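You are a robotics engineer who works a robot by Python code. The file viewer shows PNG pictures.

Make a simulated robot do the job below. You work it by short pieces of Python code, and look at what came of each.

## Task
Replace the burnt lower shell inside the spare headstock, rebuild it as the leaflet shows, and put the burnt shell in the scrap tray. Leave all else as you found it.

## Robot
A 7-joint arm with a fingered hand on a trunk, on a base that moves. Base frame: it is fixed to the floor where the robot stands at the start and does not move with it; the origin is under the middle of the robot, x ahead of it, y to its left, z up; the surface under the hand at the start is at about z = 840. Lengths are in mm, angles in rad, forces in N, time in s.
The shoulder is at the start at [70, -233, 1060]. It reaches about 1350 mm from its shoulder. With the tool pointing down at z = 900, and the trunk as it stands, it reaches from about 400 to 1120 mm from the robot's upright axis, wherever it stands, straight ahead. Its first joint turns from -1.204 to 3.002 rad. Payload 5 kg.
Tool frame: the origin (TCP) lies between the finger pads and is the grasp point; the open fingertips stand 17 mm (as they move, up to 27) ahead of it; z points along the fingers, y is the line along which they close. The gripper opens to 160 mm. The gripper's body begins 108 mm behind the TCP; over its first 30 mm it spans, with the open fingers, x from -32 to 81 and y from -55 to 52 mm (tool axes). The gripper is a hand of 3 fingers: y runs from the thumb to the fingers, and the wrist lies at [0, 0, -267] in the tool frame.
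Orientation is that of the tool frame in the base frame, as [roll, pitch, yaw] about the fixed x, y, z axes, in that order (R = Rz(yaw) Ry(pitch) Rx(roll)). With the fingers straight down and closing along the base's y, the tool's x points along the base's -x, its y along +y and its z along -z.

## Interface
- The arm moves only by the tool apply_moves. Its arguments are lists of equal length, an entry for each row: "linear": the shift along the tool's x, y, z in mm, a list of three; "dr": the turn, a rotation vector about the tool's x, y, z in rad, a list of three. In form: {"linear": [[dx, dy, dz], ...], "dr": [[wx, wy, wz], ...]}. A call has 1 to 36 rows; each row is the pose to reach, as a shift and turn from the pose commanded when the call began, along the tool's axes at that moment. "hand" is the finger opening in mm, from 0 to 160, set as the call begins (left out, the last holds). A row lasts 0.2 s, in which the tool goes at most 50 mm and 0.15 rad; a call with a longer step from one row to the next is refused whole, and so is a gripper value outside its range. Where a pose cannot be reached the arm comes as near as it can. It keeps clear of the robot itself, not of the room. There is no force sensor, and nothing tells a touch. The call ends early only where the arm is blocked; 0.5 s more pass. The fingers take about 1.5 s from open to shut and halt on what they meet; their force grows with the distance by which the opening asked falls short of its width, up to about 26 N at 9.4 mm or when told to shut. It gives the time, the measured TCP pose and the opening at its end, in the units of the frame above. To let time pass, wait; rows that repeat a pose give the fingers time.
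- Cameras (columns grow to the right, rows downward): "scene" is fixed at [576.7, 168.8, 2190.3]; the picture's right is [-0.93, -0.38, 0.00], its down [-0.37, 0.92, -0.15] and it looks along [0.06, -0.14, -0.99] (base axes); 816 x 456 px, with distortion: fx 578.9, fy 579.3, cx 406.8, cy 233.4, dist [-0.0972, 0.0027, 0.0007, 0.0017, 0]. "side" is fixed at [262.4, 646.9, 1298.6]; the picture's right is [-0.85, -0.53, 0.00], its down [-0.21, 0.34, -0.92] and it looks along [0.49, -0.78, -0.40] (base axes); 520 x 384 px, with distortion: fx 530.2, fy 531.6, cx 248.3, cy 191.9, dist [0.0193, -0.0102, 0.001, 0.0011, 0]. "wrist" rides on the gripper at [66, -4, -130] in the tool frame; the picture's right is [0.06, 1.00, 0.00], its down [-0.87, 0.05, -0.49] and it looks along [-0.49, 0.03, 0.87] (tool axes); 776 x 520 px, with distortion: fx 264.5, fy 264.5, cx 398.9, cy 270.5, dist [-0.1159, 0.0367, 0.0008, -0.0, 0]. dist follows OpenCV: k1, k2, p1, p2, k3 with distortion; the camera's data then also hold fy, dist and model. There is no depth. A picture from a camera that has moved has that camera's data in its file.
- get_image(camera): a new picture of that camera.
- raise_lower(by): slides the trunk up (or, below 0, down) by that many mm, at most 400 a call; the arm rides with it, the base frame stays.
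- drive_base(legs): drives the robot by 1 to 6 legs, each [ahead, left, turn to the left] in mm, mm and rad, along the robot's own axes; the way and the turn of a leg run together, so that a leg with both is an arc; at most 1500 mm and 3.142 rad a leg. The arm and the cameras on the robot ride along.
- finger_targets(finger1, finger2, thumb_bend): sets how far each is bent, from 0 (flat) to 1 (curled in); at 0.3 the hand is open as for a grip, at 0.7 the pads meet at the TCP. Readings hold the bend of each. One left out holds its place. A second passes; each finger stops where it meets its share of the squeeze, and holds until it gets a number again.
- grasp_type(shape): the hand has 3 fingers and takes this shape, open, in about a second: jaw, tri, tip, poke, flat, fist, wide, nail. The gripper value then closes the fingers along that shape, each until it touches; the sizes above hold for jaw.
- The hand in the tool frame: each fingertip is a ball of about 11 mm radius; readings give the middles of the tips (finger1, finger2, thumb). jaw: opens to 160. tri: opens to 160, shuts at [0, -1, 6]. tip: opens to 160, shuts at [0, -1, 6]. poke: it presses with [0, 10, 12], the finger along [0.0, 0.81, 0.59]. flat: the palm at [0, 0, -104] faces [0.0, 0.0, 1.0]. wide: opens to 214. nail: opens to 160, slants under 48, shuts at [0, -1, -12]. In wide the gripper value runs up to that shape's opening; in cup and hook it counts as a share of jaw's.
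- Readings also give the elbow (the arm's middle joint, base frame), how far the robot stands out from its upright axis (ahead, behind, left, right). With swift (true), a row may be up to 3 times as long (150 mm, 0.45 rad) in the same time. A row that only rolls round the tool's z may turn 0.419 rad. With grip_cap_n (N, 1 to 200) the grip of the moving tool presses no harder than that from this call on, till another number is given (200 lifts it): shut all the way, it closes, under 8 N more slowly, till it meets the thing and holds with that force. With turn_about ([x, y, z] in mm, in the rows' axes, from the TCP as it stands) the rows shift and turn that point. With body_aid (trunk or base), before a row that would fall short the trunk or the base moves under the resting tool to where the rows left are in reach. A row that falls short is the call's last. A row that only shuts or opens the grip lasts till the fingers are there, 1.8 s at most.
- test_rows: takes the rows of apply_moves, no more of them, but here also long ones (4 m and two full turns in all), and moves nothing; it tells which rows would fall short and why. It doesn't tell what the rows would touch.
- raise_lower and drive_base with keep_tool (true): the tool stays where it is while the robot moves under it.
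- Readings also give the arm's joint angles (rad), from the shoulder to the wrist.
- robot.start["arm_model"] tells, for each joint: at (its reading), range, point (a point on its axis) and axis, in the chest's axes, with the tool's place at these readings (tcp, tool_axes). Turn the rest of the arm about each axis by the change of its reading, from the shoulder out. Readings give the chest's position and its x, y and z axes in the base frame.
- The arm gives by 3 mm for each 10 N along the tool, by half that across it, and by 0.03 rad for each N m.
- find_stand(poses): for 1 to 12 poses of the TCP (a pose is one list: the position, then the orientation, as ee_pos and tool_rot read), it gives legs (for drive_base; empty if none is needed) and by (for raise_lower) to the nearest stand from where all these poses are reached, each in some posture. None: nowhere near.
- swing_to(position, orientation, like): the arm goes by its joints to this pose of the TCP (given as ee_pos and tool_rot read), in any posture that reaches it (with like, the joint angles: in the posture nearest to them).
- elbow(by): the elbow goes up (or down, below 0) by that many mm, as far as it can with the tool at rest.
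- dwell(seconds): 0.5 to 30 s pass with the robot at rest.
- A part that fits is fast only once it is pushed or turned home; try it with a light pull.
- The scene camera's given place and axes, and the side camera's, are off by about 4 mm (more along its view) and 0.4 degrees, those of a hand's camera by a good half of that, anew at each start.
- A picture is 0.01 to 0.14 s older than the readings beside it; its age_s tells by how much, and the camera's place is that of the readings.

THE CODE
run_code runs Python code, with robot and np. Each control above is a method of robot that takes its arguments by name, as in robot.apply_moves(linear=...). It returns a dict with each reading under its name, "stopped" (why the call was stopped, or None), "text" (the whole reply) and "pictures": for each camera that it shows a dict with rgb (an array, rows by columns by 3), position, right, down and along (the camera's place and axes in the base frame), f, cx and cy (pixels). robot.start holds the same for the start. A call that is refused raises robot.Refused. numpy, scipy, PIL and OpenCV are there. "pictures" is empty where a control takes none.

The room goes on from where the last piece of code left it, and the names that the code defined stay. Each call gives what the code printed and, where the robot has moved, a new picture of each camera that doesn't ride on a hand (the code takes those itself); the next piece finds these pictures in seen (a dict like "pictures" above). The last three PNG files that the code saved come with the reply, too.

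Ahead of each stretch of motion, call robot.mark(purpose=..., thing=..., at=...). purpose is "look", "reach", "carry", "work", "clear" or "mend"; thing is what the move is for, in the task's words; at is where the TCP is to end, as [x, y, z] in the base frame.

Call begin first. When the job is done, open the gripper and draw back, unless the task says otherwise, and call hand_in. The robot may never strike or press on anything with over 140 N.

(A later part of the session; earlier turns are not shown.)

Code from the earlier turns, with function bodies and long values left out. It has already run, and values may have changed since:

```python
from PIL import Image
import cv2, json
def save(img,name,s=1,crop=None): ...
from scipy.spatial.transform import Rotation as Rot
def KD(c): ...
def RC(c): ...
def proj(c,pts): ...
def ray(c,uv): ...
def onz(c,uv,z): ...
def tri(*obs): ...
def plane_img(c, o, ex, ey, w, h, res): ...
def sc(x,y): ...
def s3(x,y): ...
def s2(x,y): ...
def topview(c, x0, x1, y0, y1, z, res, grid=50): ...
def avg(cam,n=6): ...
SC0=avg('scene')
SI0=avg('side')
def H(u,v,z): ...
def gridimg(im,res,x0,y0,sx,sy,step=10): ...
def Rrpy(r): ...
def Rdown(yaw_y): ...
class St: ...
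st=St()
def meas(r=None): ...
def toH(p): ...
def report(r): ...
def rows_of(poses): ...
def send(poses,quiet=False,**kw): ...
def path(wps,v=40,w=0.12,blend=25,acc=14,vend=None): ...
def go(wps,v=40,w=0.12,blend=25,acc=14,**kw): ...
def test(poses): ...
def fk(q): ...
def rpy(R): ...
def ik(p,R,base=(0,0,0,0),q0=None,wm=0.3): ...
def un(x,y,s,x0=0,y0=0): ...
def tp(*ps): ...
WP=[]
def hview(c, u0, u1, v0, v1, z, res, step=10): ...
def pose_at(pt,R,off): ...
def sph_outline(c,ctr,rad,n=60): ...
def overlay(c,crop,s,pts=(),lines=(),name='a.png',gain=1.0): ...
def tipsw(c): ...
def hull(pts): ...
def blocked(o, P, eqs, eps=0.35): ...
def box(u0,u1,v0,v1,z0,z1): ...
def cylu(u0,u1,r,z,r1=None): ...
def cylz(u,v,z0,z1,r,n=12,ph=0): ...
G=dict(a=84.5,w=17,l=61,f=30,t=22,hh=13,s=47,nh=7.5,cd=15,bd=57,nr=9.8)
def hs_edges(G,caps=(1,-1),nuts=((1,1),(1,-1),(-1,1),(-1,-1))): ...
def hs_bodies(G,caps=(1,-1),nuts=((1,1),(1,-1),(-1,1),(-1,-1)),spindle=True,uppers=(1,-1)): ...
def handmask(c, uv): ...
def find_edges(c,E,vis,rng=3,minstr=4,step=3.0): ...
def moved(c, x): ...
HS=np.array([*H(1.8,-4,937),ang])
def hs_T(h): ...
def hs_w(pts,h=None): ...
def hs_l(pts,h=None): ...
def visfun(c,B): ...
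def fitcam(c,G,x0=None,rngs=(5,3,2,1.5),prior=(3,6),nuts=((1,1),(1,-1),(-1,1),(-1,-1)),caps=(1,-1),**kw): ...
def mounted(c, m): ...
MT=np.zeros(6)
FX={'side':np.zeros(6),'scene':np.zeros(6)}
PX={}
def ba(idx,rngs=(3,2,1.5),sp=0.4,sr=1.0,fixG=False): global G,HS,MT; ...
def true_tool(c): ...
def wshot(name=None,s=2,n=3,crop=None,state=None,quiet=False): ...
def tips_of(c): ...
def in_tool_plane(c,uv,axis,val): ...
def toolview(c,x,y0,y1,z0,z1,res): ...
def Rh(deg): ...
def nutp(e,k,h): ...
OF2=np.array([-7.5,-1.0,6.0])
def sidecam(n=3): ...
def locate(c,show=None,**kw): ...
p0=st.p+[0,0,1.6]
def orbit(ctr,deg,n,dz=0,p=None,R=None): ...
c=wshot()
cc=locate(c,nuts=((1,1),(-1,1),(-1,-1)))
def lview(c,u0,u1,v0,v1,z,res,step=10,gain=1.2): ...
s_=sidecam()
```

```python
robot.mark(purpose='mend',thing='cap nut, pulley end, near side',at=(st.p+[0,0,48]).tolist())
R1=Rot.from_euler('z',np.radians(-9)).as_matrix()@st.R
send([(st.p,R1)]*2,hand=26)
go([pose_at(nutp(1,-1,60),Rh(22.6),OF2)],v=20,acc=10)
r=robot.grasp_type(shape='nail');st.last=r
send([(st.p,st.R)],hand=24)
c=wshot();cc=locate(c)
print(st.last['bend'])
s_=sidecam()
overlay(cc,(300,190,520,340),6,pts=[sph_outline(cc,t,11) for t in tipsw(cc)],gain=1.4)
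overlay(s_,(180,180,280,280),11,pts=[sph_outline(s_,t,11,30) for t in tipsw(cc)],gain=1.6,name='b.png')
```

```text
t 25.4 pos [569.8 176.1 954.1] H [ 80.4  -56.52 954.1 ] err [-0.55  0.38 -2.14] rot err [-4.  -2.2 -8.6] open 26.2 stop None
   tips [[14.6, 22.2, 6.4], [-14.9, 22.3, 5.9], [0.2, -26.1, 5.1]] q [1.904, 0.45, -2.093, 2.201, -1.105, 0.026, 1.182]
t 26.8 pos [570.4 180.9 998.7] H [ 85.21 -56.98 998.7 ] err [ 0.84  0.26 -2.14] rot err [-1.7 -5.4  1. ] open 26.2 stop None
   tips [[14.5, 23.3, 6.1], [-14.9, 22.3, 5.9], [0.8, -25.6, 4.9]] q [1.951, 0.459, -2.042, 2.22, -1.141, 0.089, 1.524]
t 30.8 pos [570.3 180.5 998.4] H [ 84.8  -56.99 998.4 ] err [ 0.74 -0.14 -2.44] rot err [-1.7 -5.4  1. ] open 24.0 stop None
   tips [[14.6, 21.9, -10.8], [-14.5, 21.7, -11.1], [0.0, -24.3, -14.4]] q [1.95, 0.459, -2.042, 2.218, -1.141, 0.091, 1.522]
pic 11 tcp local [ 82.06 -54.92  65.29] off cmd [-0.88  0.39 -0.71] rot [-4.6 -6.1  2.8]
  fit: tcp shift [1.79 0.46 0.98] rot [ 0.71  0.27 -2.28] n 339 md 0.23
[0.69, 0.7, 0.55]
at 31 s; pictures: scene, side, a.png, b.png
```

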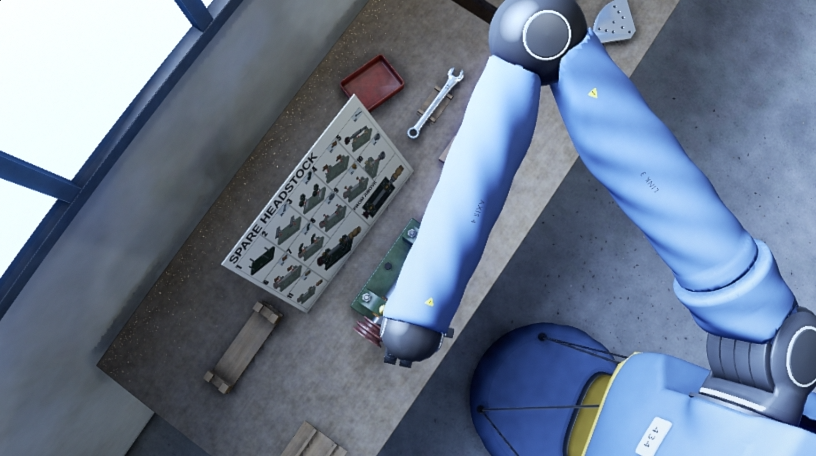

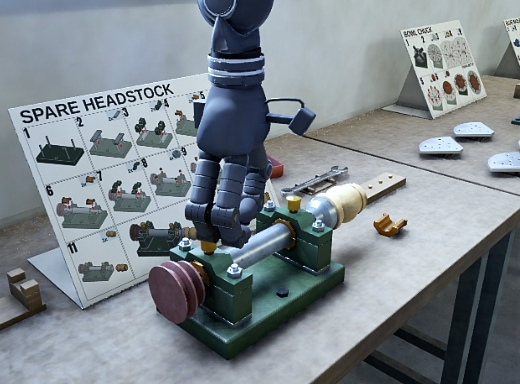

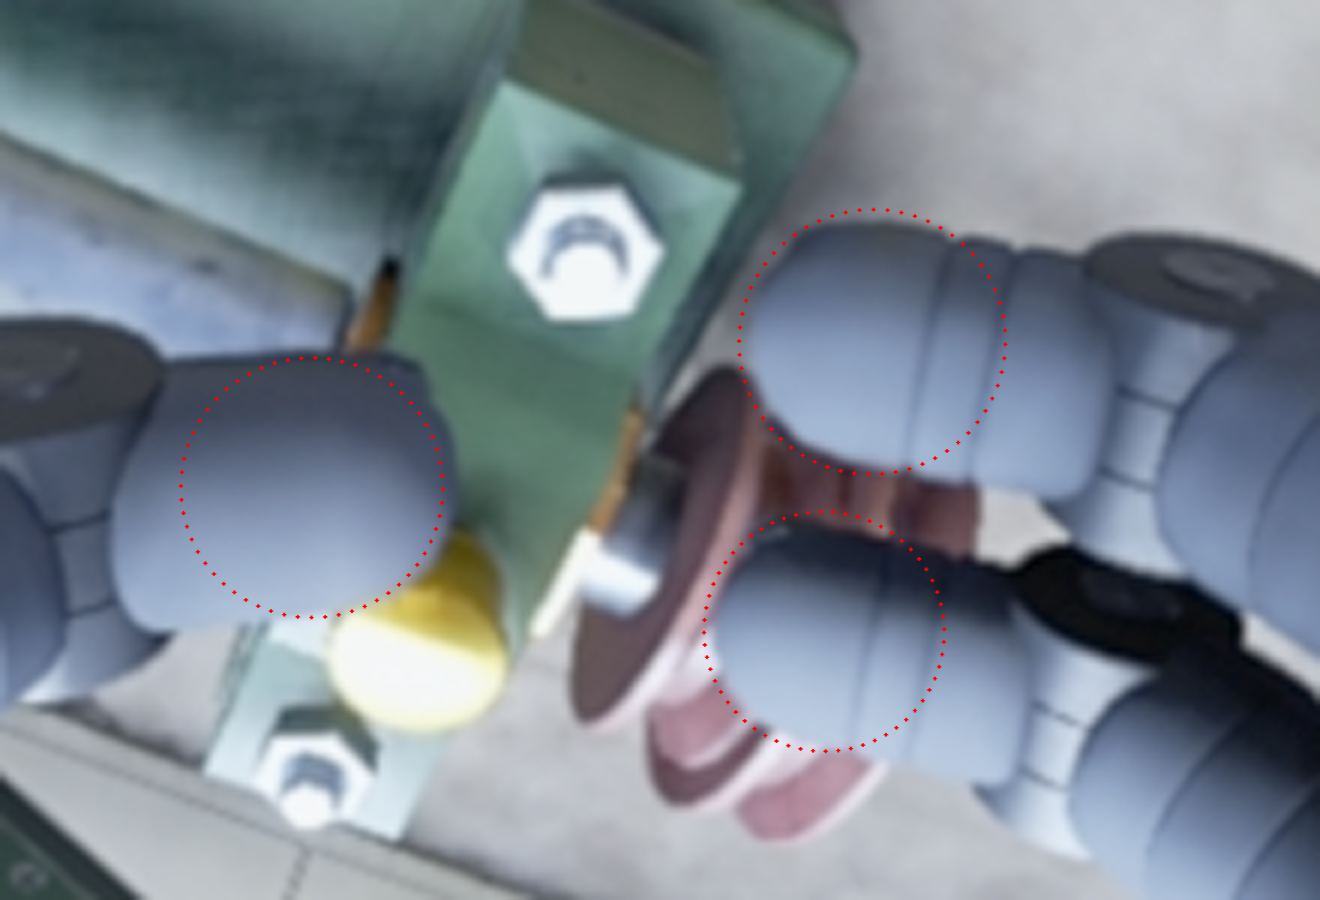

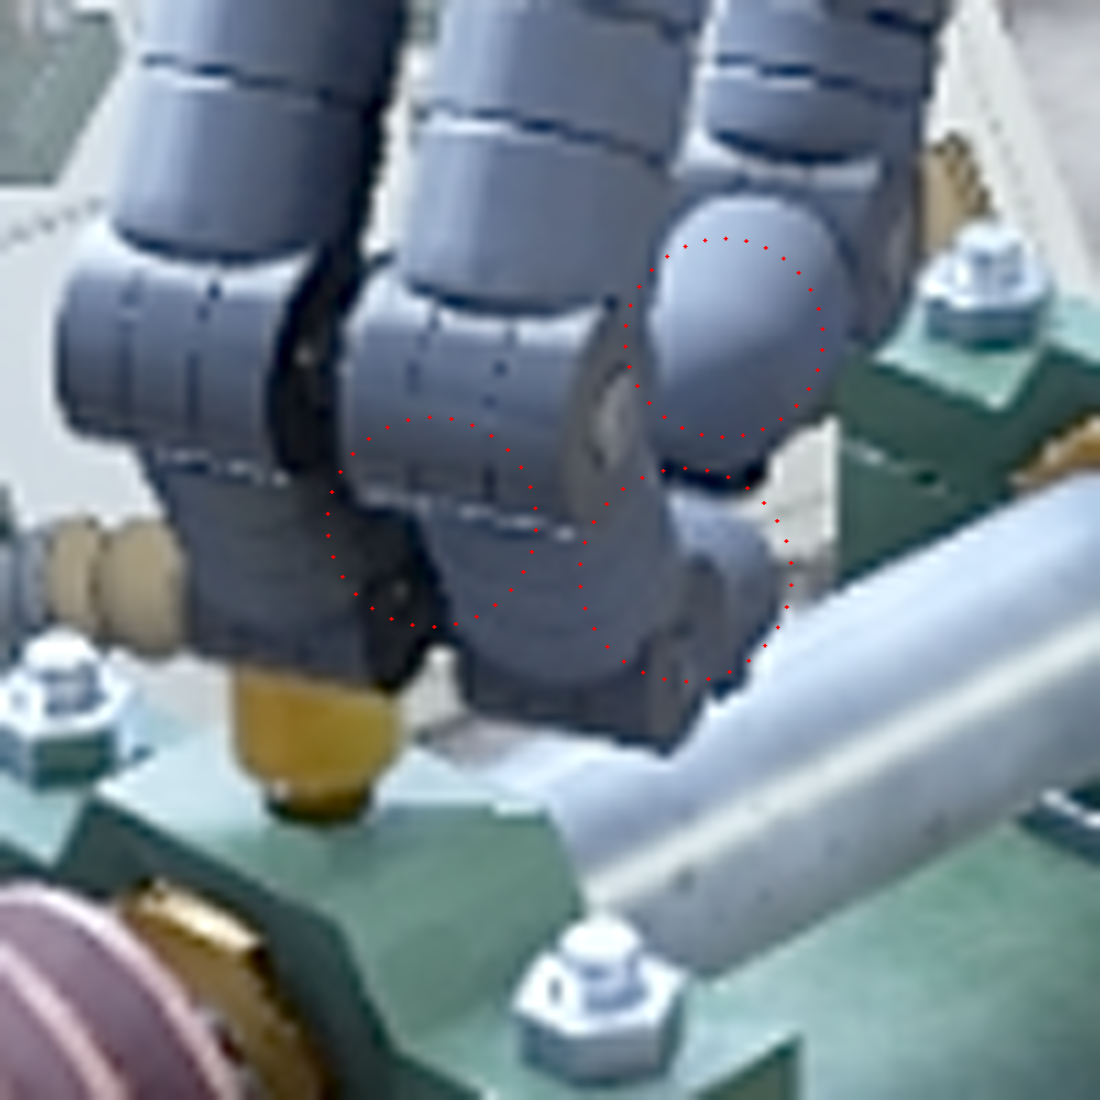

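```python
def tool_of(c,p): return c['R'].T@(p-c['tcp'])
p,e=tri((cc,un(419,367,6,300,190)),(s_,un(755,489,11,180,180)));print('thumb nail corner',tool_of(cc,p),e)
for z in(-2,0,2): print(in_tool_plane(cc,un(419,367,6,300,190),2,z))
print('f1 knuckle',in_tool_plane(cc,un(1218,272,6,300,190),0,27),in_tool_plane(cc,un(1218,272,6,300,190),0,25),'thumb knuckle',in_tool_plane(cc,un(25,370,6,300,190),0,13))
p,e=tri((cc,un(1218,272,6,300,190)),(s_,un(682,668,11,180,180)));print('f1 knuckle tri',tool_of(cc,p),e)
def srt(uv,ax,val):
    o,d=ray(s_,uv);o=cc['R'].T@(o-cc['tcp']);d=cc['R'].T@d
    return o+d*(val-o[ax])/d[ax]
print('f1 nail',srt(un(740,695,11,180,180),0,21),'thumb nail',srt(un(755,489,11,180,180),0,6),srt(un(668,478,11,180,180),0,-6))
s8=sidecam(8);w8=avg('wrist',8)
im=cv2.resize((255*(s8['rgb'][205:255,215:265]/255.)**(1/2.0)).astype(np.uint8),None,fx=16,fy=16,interpolation=cv2.INTER_CUBIC)
im2=cv2.resize((255*(w8['rgb'][215:315,345:465]/255.)**(1/1.8)).astype(np.uint8),None,fx=8,fy=8,interpolation=cv2.INTER_CUBIC)
save(np.hstack([im,im2]),'a.png')
# stud height
for cI in (WP[4],):
    c4=locate(mounted(cI,MT))
    p,e=tri((c4,un(152,278,5,120,80)),(moved(SI0,FX['side']),un(468,568,8,260,150)));print('stud top',hs_l(p),e)
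```

```text
thumb nail corner [  6.12 -16.59  -0.83] [0.7914760565719493, 0.7914760565718945]
[  5.82 -16.42  -2.  ]
[  4.85 -16.6    0.  ]
[  3.88 -16.78   2.  ]
f1 knuckle [ 27.    44.95 -21.86] [ 25.    47.39 -16.55] thumb knuckle [ 13.   -45.52 -20.83]
f1 knuckle tri [ 24.83  47.8  -15.49] [0.21764433293376875, 0.2176443329337999]
f1 nail [21.   22.62  1.77] thumb nail [  6.   -18.76   0.67] [ -6.   -22.35   3.38]
  fit: tcp shift [-0.34 -0.03  0.42] rot [-0.15 -0.12 -0.58] n 362 md 0.2
stud top [-84.14 -48.34  14.96] [0.08440380759761335, 0.08440380759781106]
at 31 s; pictures: a.png
```

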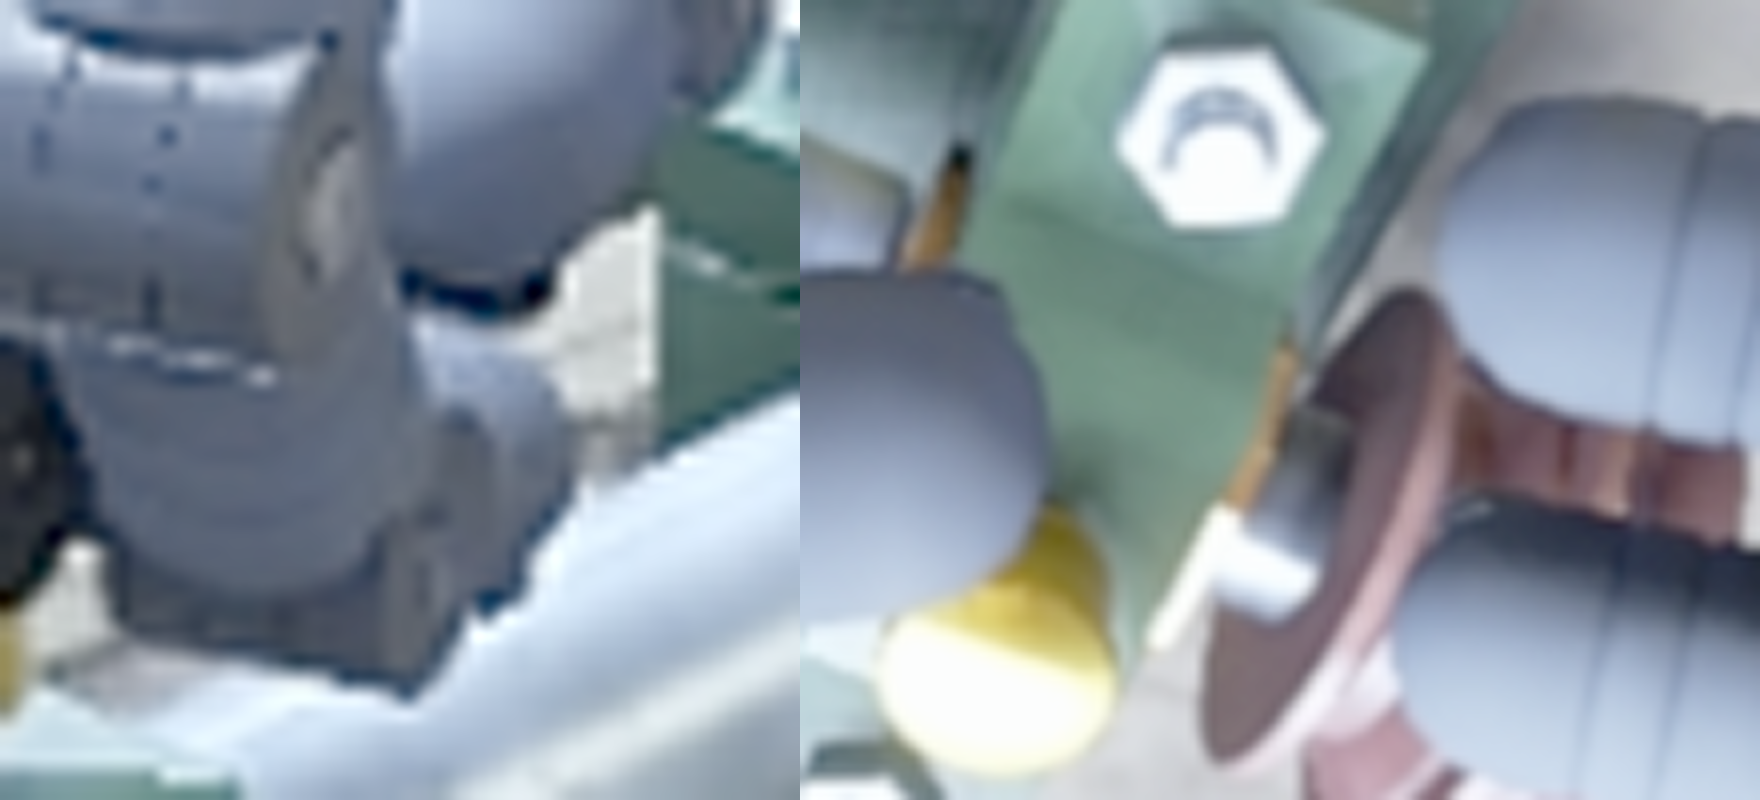

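```python
robot.mark(purpose='reach',thing='cap nut, pulley end, near side',at=nutp(1,-1,20).tolist())
r=robot.grasp_type(shape='jaw');st.last=r
def ldir(deg): return np.array([np.cos(HS[3]+np.radians(deg)),np.sin(HS[3]+np.radians(deg)),0])  # heading ccw from +u
TH=np.array([0,-77,5.])
Rt=Rh(-30)
def thumb_at(e,k,deg,rad,h,R,TH): return pose_at(nutp(e,k,h)+ldir(deg)*rad,R,TH)
rows=path([thumb_at(1,-1,60,28,45,Rt,TH),thumb_at(1,-1,60,27,12,Rt,TH)],v=25,blend=10,acc=10)
print(test(rows))
send(rows,hand=130)
c=wshot();cc=locate(c)
print(hs_l(tipsw(cc))-[G['a'],-G['s'],0],st.last['bend'])
s_=sidecam()
overlay(cc,(200,170,420,330),5,pts=[sph_outline(cc,t,12) for t in tipsw(cc)],gain=1.4)
overlay(s_,(190,230,290,310),10,pts=[sph_outline(s_,t,12,30) for t in tipsw(cc)],gain=1.6,name='b.png')
```

```text
every row is in reach
fingertips at the last pose, as now bent (base frame): [[658.0, 332.0, 943.0], [681.0, 312.0, 943.0], [550.0, 191.0, 944.0]]
t 34.4 pos [608.7 258.2 951. ] H [169.01 -36.49 951.  ] err [-0.66  2.29 -0.84] rot err [ 1.9 -0.3  5.8] open 127.5 stop None
   tips [[14.9, 75.5, 6.1], [-14.8, 74.5, 5.7], [0.0, -76.9, 4.6]] q [1.82, 0.328, -1.991, 2.042, -1.166, 0.058, 2.412]
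pic 12 tcp local [166.81 -34.13  16.82] off cmd [ 1.72 -1.25 -0.18] rot [0.3 0.5 7. ]
  fit: tcp shift [0.8  2.18 0.07] rot [-0.23 -4.42 -2.64] n 188 md 0.28
[[155.66  40.61  10.95]
 [140.05  65.9   11.43]
 [ 15.95 -22.09  12.09]] [0.38, 0.38, 0.39]
at 34 s; pictures: scene, side, a.png, b.png
```

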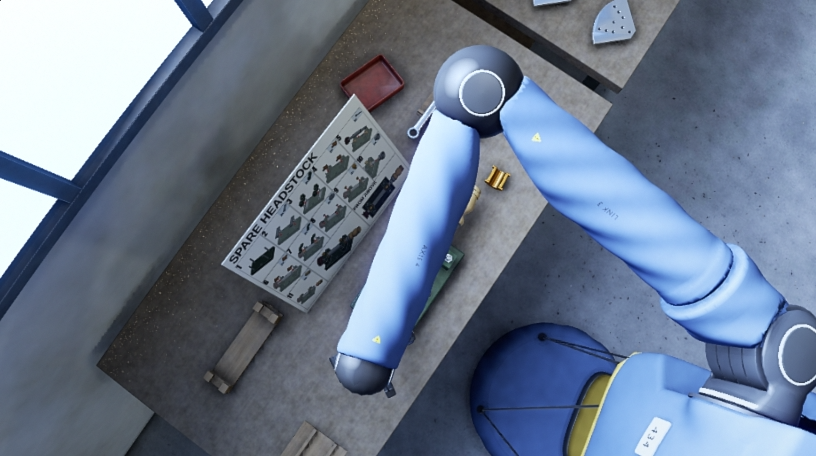

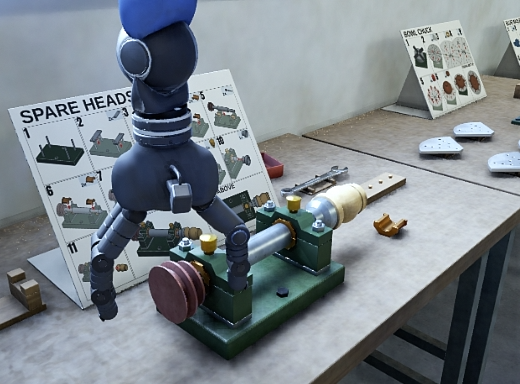

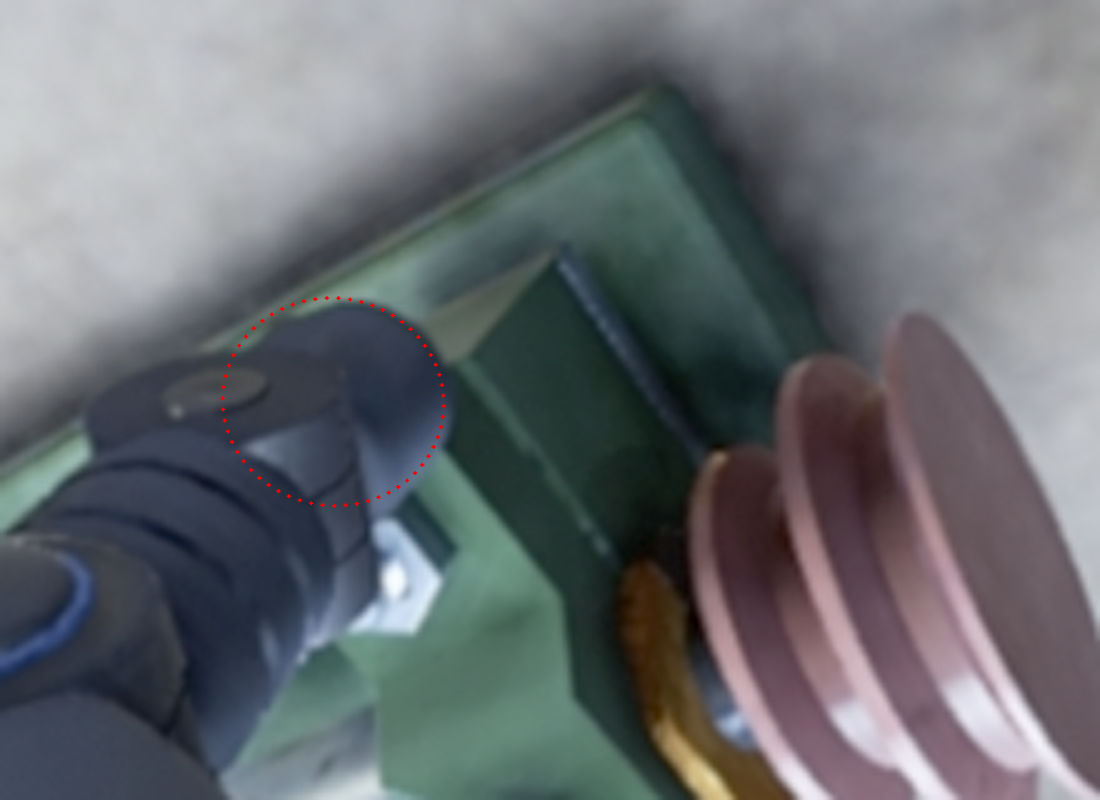

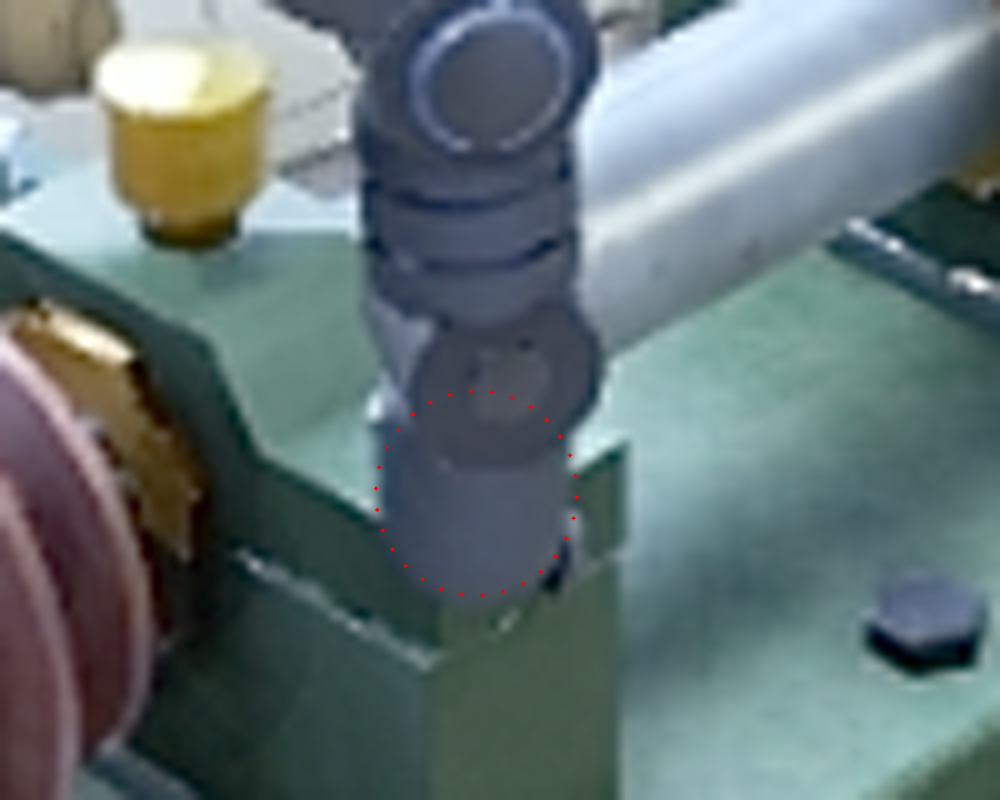

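```python
robot.mark(purpose='work',thing='cap nut, pulley end, near side',at=thumb_at(1,-1,150,15,13,Rt,TH)[0].tolist())
bias=-hs_T(HS)[0]@np.array([2.0,0.5,0])
def sh(pr,b): return (pr[0]+b,pr[1])
rows=[sh(thumb_at(1,-1,d,r_,13,Rt,TH),bias) for d,r_ in[(60,22),(62,17),(68,15),(80,15),(95,15),(110,15),(125,15),(140,15),(150,15)]]
send(rows)
c=wshot();cc=locate(c,nuts=((1,1),(-1,1),(-1,-1)))
print(hs_l(tipsw(cc))-[G['a'],-G['s'],0],st.last['bend'])
s_=sidecam()
im=lview(cc,55,115,-78,-18,8,0.1)
overlay(s_,(200,240,270,300),10,pts=[sph_outline(s_,t,12,30) for t in tipsw(cc)],gain=1.3,name='b.png')
save(np.hstack([im,np.array(Image.open('b.png'))]),'b.png')
```

```text
t 36.7 pos [617.7 223.3 951.4] H [136.92 -20.08 951.4 ] err [-0.46 -1.45 -1.44] rot err [-6.1  1.6 -0.2] open 130.5 stop None
   tips [[14.9, 75.5, 6.1], [-14.8, 74.5, 5.7], [-0.1, -80.2, 3.9]] q [1.836, 0.379, -2.011, 2.049, -1.168, 0.065, 2.372]
pic 13 tcp local [136.25 -17.44  17.82] off cmd [-0.34  0.06 -0.18] rot [-7.1  0.7  0.9]
  fit: tcp shift [1.73 1.04 0.21] rot [-2.28 -0.03 -4.68] n 222 md 0.31
[[125.76  56.73  11.29]
 [109.96  81.89  11.87]
 [-16.31  -8.67  14.72]] [0.38, 0.38, 0.37]
at 37 s; pictures: scene, side, b.png
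```

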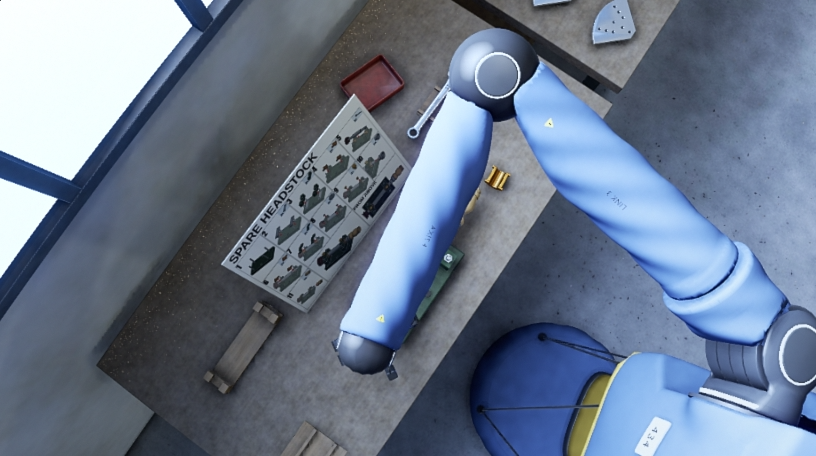

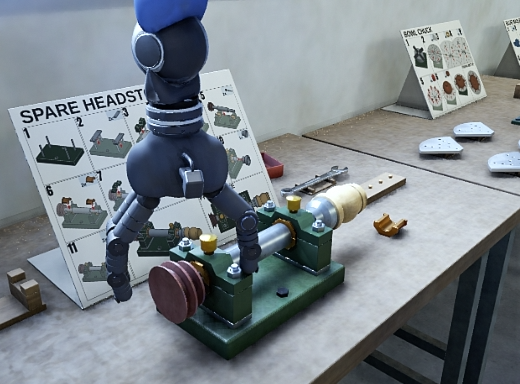

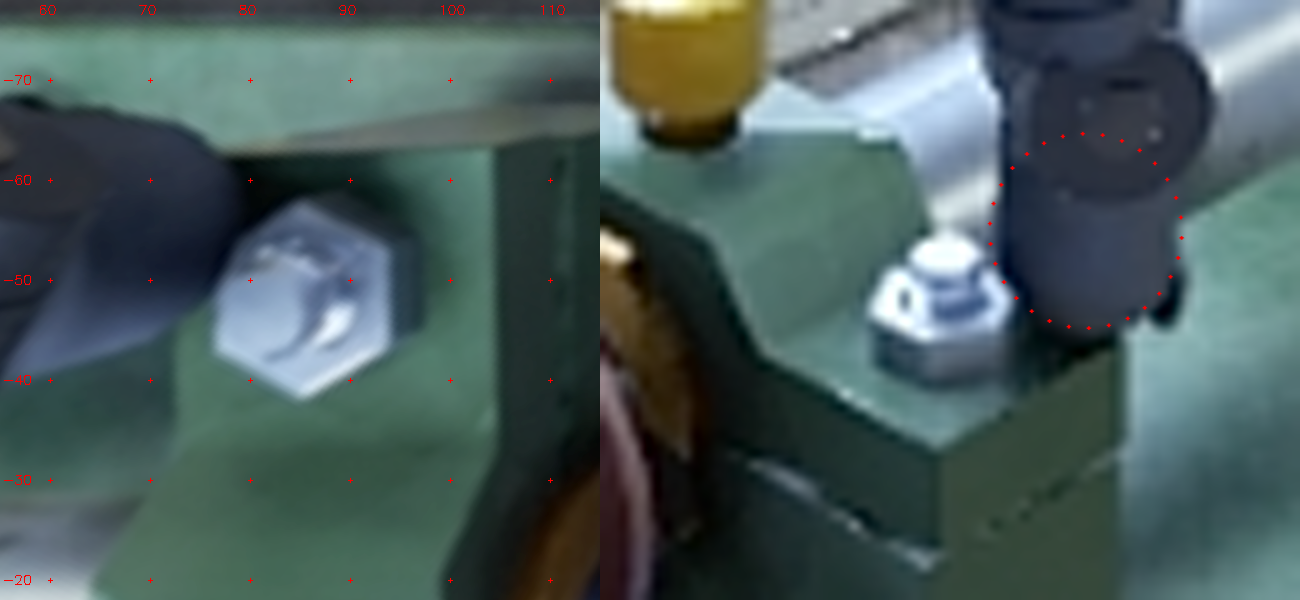

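```python
w0=moved(mounted(WP[0],MT),PX[0]);w2=moved(mounted(WP[2],MT),PX[2]);sI=moved(SI0,FX['side']);sC=moved(SC0,FX['scene'])
def L(*o):
    p,e=tri(*o);return hs_l(p),np.round(e,1)
print('ring',L((w0,un(1257,668,6)),(sI,un(212,322,8,260,150)),(sC,(413,132))))
print('tip far',L((w0,un(25,337,6)),(sI,un(615,132,8,260,150))))
print('rib2 near end',L((w0,un(985,452,6)),(sI,un(428,318,8,260,150))))
print('rib1 near end',L((w0,un(512,282,6)),(sI,un(598,240,8,260,150))))
print('leaflet BR',L((w0,s2(553,164)),(moved(mounted(WP[1],MT),PX[1]),s2(127,148))))
print('leaflet BL',L((sI,s3(248,926)),(moved(mounted(WP[1],MT),PX[1]),s2(803,354)),(sC,sc(383,848))))
print('leaflet TR',L((sC,sc(523,191)),(sI,s3(688,207)),(w0,s2(138,626))))
print('leaflet TL',L((sC,sc(124,703)),(sI,s3(24,328))))
a=lview(w0,-470,-230,-10,120,-72,0.16,20);b=lview(w2,-470,-230,-10,120,-72,0.16,20)
save(np.vstack([a,b]),'a.png')
```

```text
ring (array([-295.29,  189.96,  -75.45]), array([1.8, 1.8, 2. ]))
tip far (array([-487.76,  203.52,  -78.79]), array([1.2, 1.2]))
rib2 near end (array([-349.86,  164.6 ,  -83.58]), array([0.3, 0.3]))
rib1 near end (array([-423.73,  164.65,  -83.93]), array([1.2, 1.2]))
leaflet BR (array([-222.82,  137.51,  -93.75]), array([0., 0.]))
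leaflet BL (array([194.27, 146.88, -92.07]), array([2.7, 2.5, 1.6]))
leaflet TR (array([-228.78,  288.28,  167.74]), array([0.2, 0.8, 0.9]))
leaflet TL (array([191.11, 299.3 , 167.99]), array([0.4, 0.4]))
at 37 s; pictures: a.png
```

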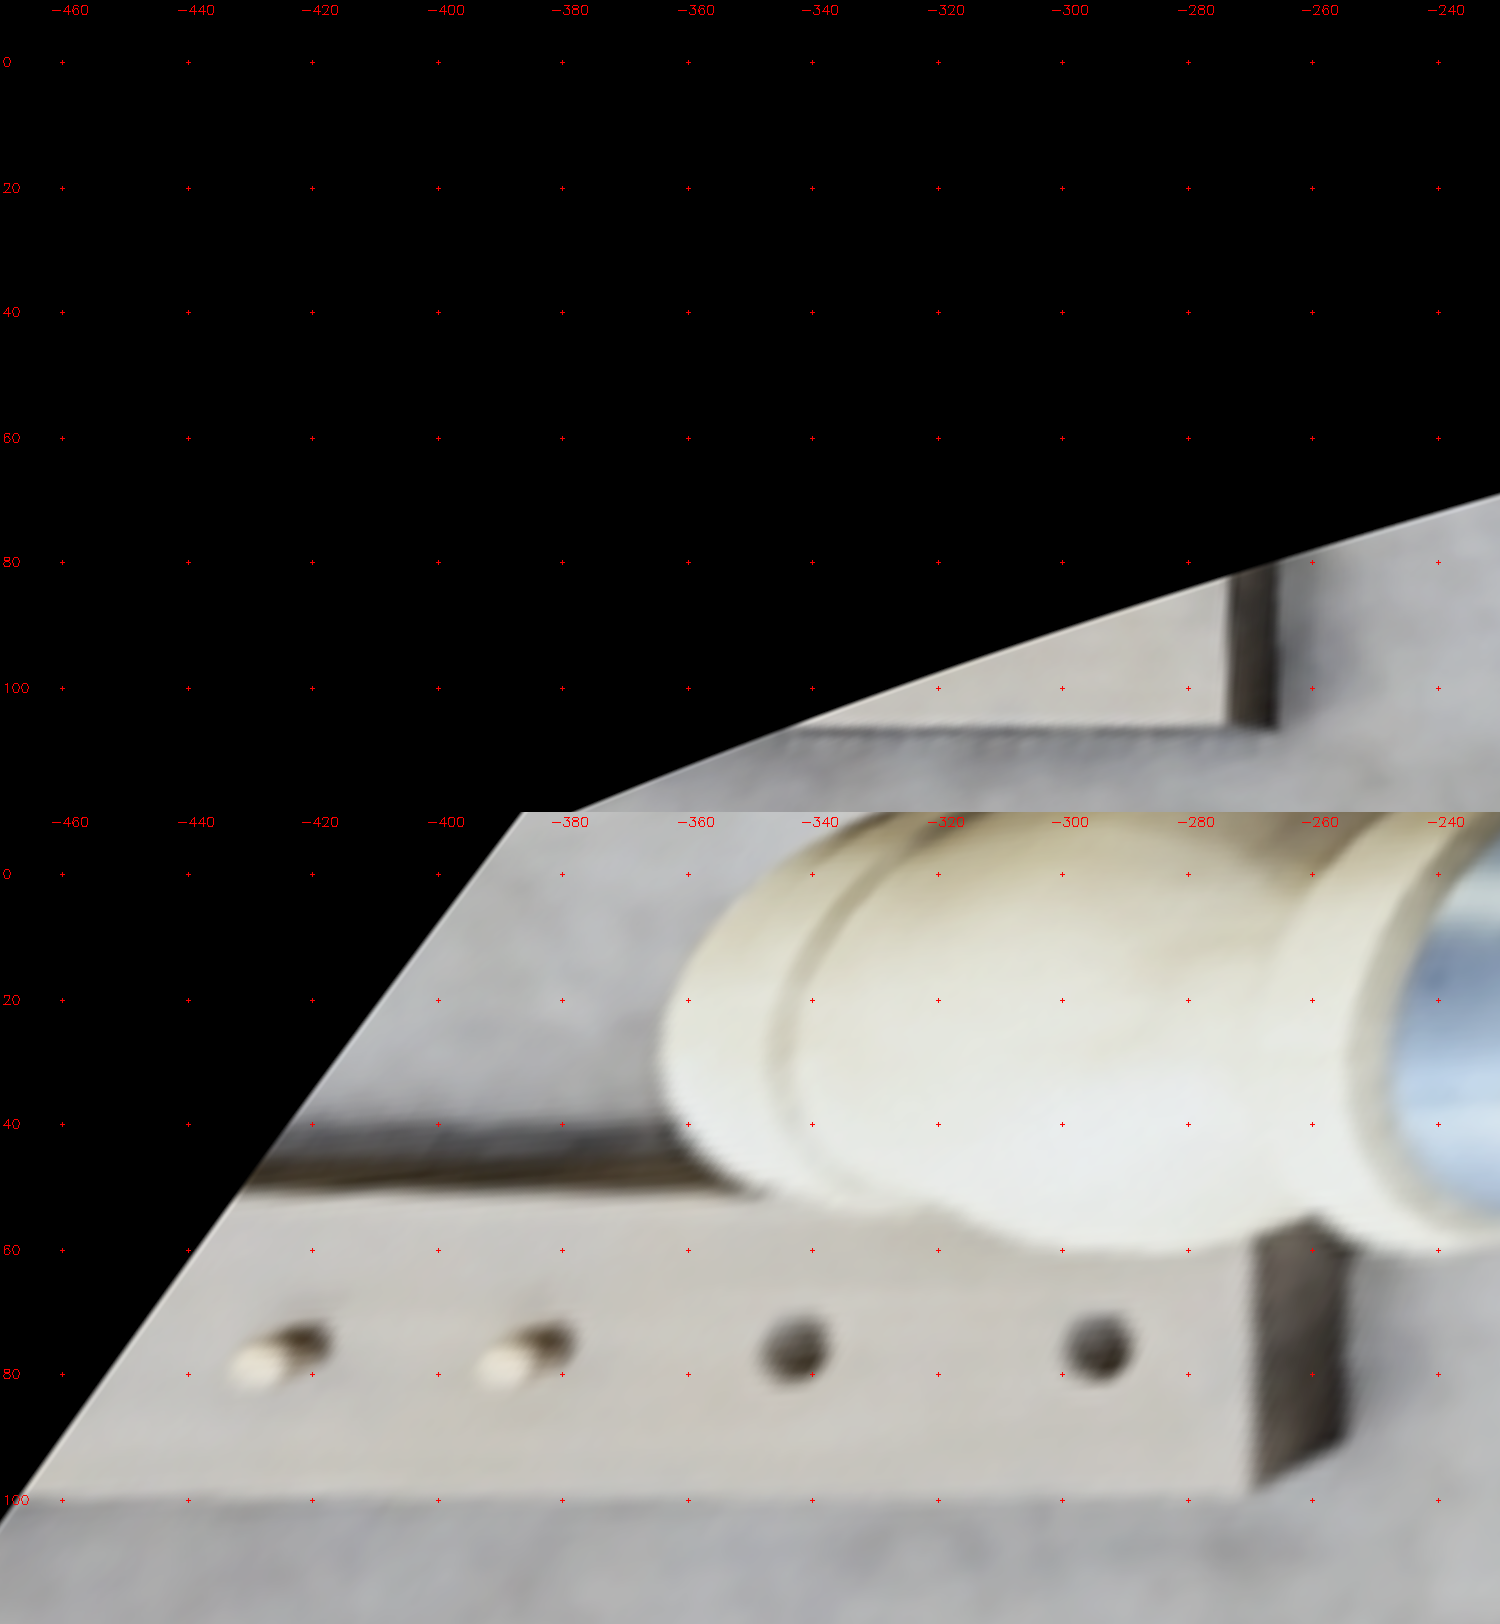

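```python
a=lview(w0,-510,-270,150,230,-77,0.16,10);b=lview(sI,-510,-270,150,230,-77,0.16,10)
save(np.vstack([a,b]),'a.png')
```

```text
at 37 s; pictures: a.png
```

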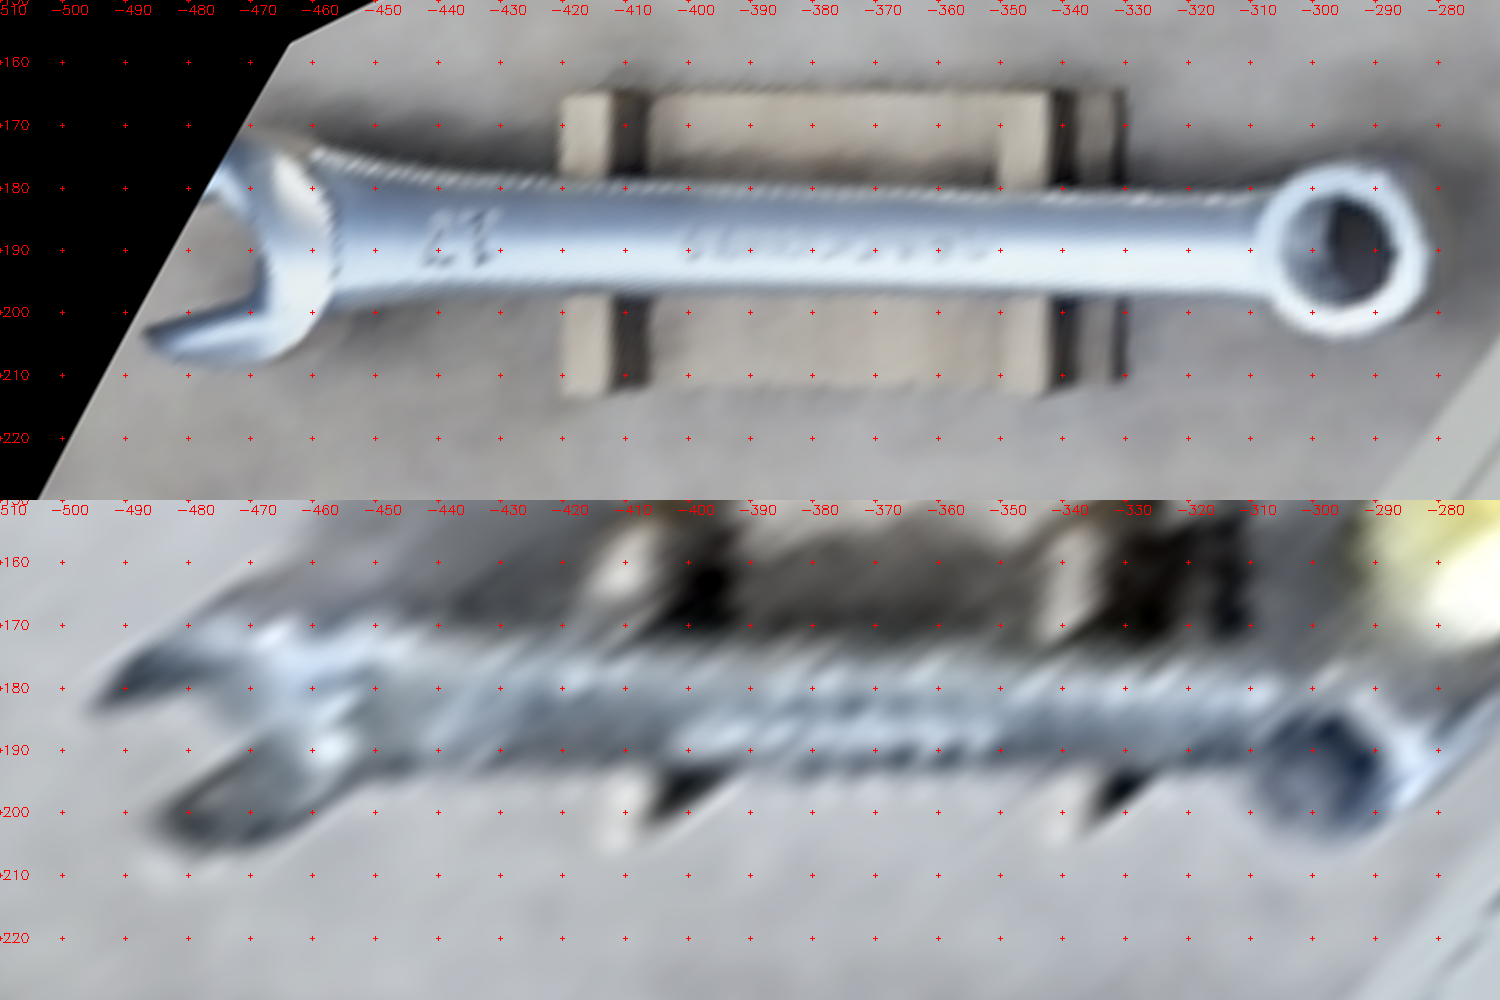

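```python
robot.mark(purpose='reach',thing='spanner',at=hs_w([-381,188.5,-71]).tolist())
p_=st.p+ldir(150)*10
rows=path([(p_+[0,0,5],st.R,15),(p_+[0,0,62],st.R,30),(hs_w([-150,40,110]),Rh(35)),(hs_w([-370,175,60]),Rh(88)),(hs_w([-381,188.5,-25]),Rh(90),25)],v=45,w=0.14,blend=20)
print(len(rows),test(rows[:36]))
send(rows,hand=45)
c=wshot('w.png')
save(lview(c,-510,-270,140,240,-78,0.16,10),'a.png')
```

```text
23 every row is in reach
fingertips at the last pose, as now bent (base frame): [[631.0, -324.0, 903.0], [638.0, -295.0, 903.0], [786.0, -343.0, 906.0]]
t 41.8 pos [ 708.5 -325.8  909.2] H [-379.1   188.43  909.2 ] err [ 2.16 -0.5  -0.64] rot err [ 1.8 -1.   0.6] open 45.4 stop None
   tips [[15.4, 33.2, 5.9], [-15.2, 33.4, 6.0], [-0.5, -34.3, 4.8]] q [1.881, 1.107, -2.206, 1.682, -1.199, 0.091, -0.803]
pic 14 tcp local [-380.54  190.05  -25.64] off cmd [ 0.46  1.55 -0.64] rot [ 1.  -3.2 -0.6]
at 42 s; pictures: scene, side, w.png, a.png
```

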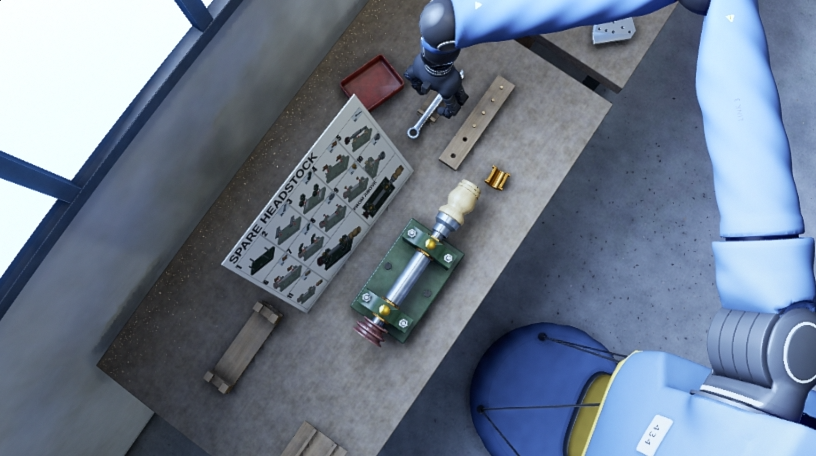

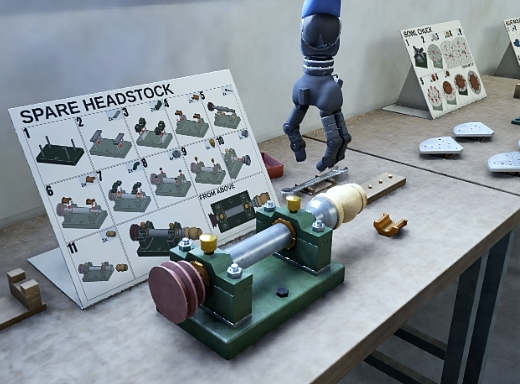

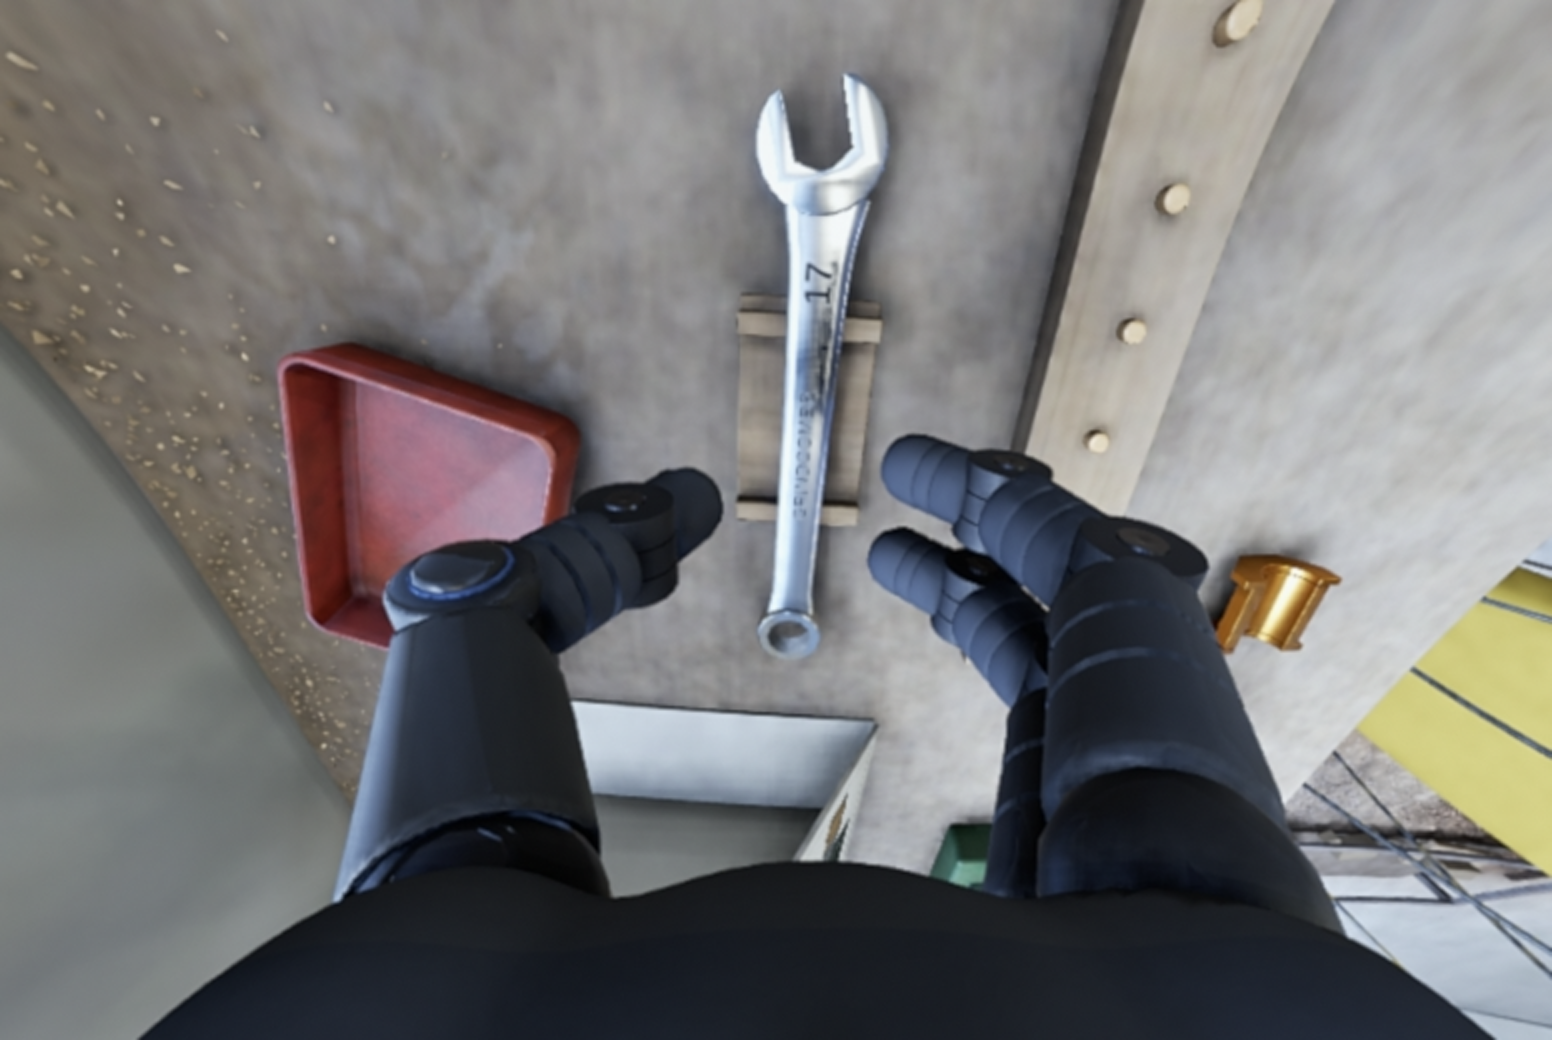

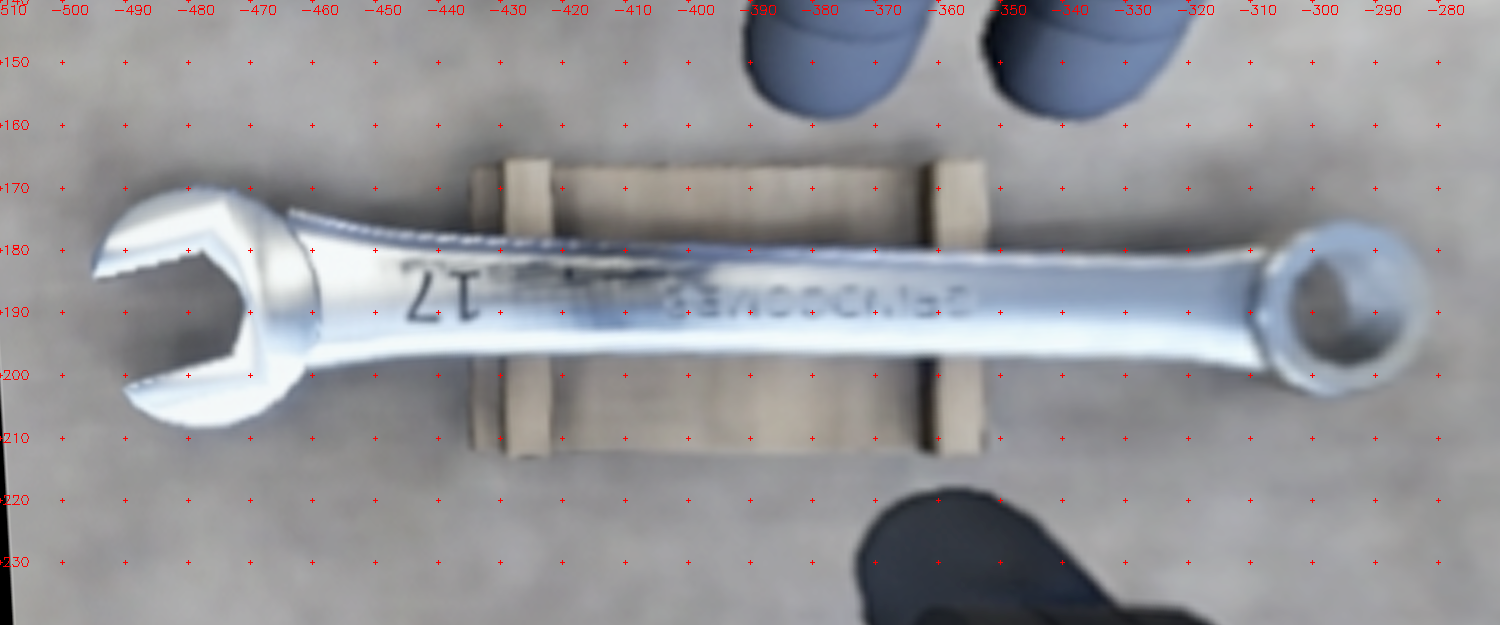

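```python
SC1=moved(avg('scene',4),FX['scene'])
SPAN0=dict(c)
def tiltx(R,deg): return R@Rot.from_rotvec([np.radians(deg),0,0]).as_matrix()
# +y side (fingers) up by 3 degrees
Rs=tiltx(Rh(88.5),-3)
print('y axis z',Rs[2,1])
pg=hs_w([-382.5,186.0,-71.8])
robot.mark(purpose='reach',thing='spanner',at=pg.tolist())
go([(pg,Rs)],v=18,acc=7,hand=30)
c=wshot();print(hs_l(tipsw(c)))
s_=sidecam(5)
overlay(c,(320,180,490,330),6,pts=[sph_outline(c,t,11) for t in tipsw(c)],gain=1.4)
overlay(s_,(275,150,355,205),12,pts=[sph_outline(s_,t,11,20) for t in tipsw(c)],gain=1.4,name='b.png')
```

```text
y axis z 0.052335956242943835
t 43.2 pos [ 704.9 -326.7  861.1] H [-380.77  185.12  861.1 ] err [ 1.33 -0.48 -1.94] rot err [ 0.3 -7.   5.8] open 29.1 stop None
   tips [[15.0, 25.0, 7.0], [-15.1, 24.0, 5.6], [0.1, -27.5, 4.8]] q [1.798, 1.07, -2.206, 1.618, -1.164, 0.115, -0.803]
pic 15 tcp local [-382.69  187.9   -72.32] off cmd [-0.19  1.9  -0.52] rot [-1.5 -6.   6.1]
[[-397.18  162.3   -78.16]
 [-367.11  163.97  -76.81]
 [-383.34  215.14  -78.38]]
at 43 s; pictures: scene, side, a.png, b.png
```

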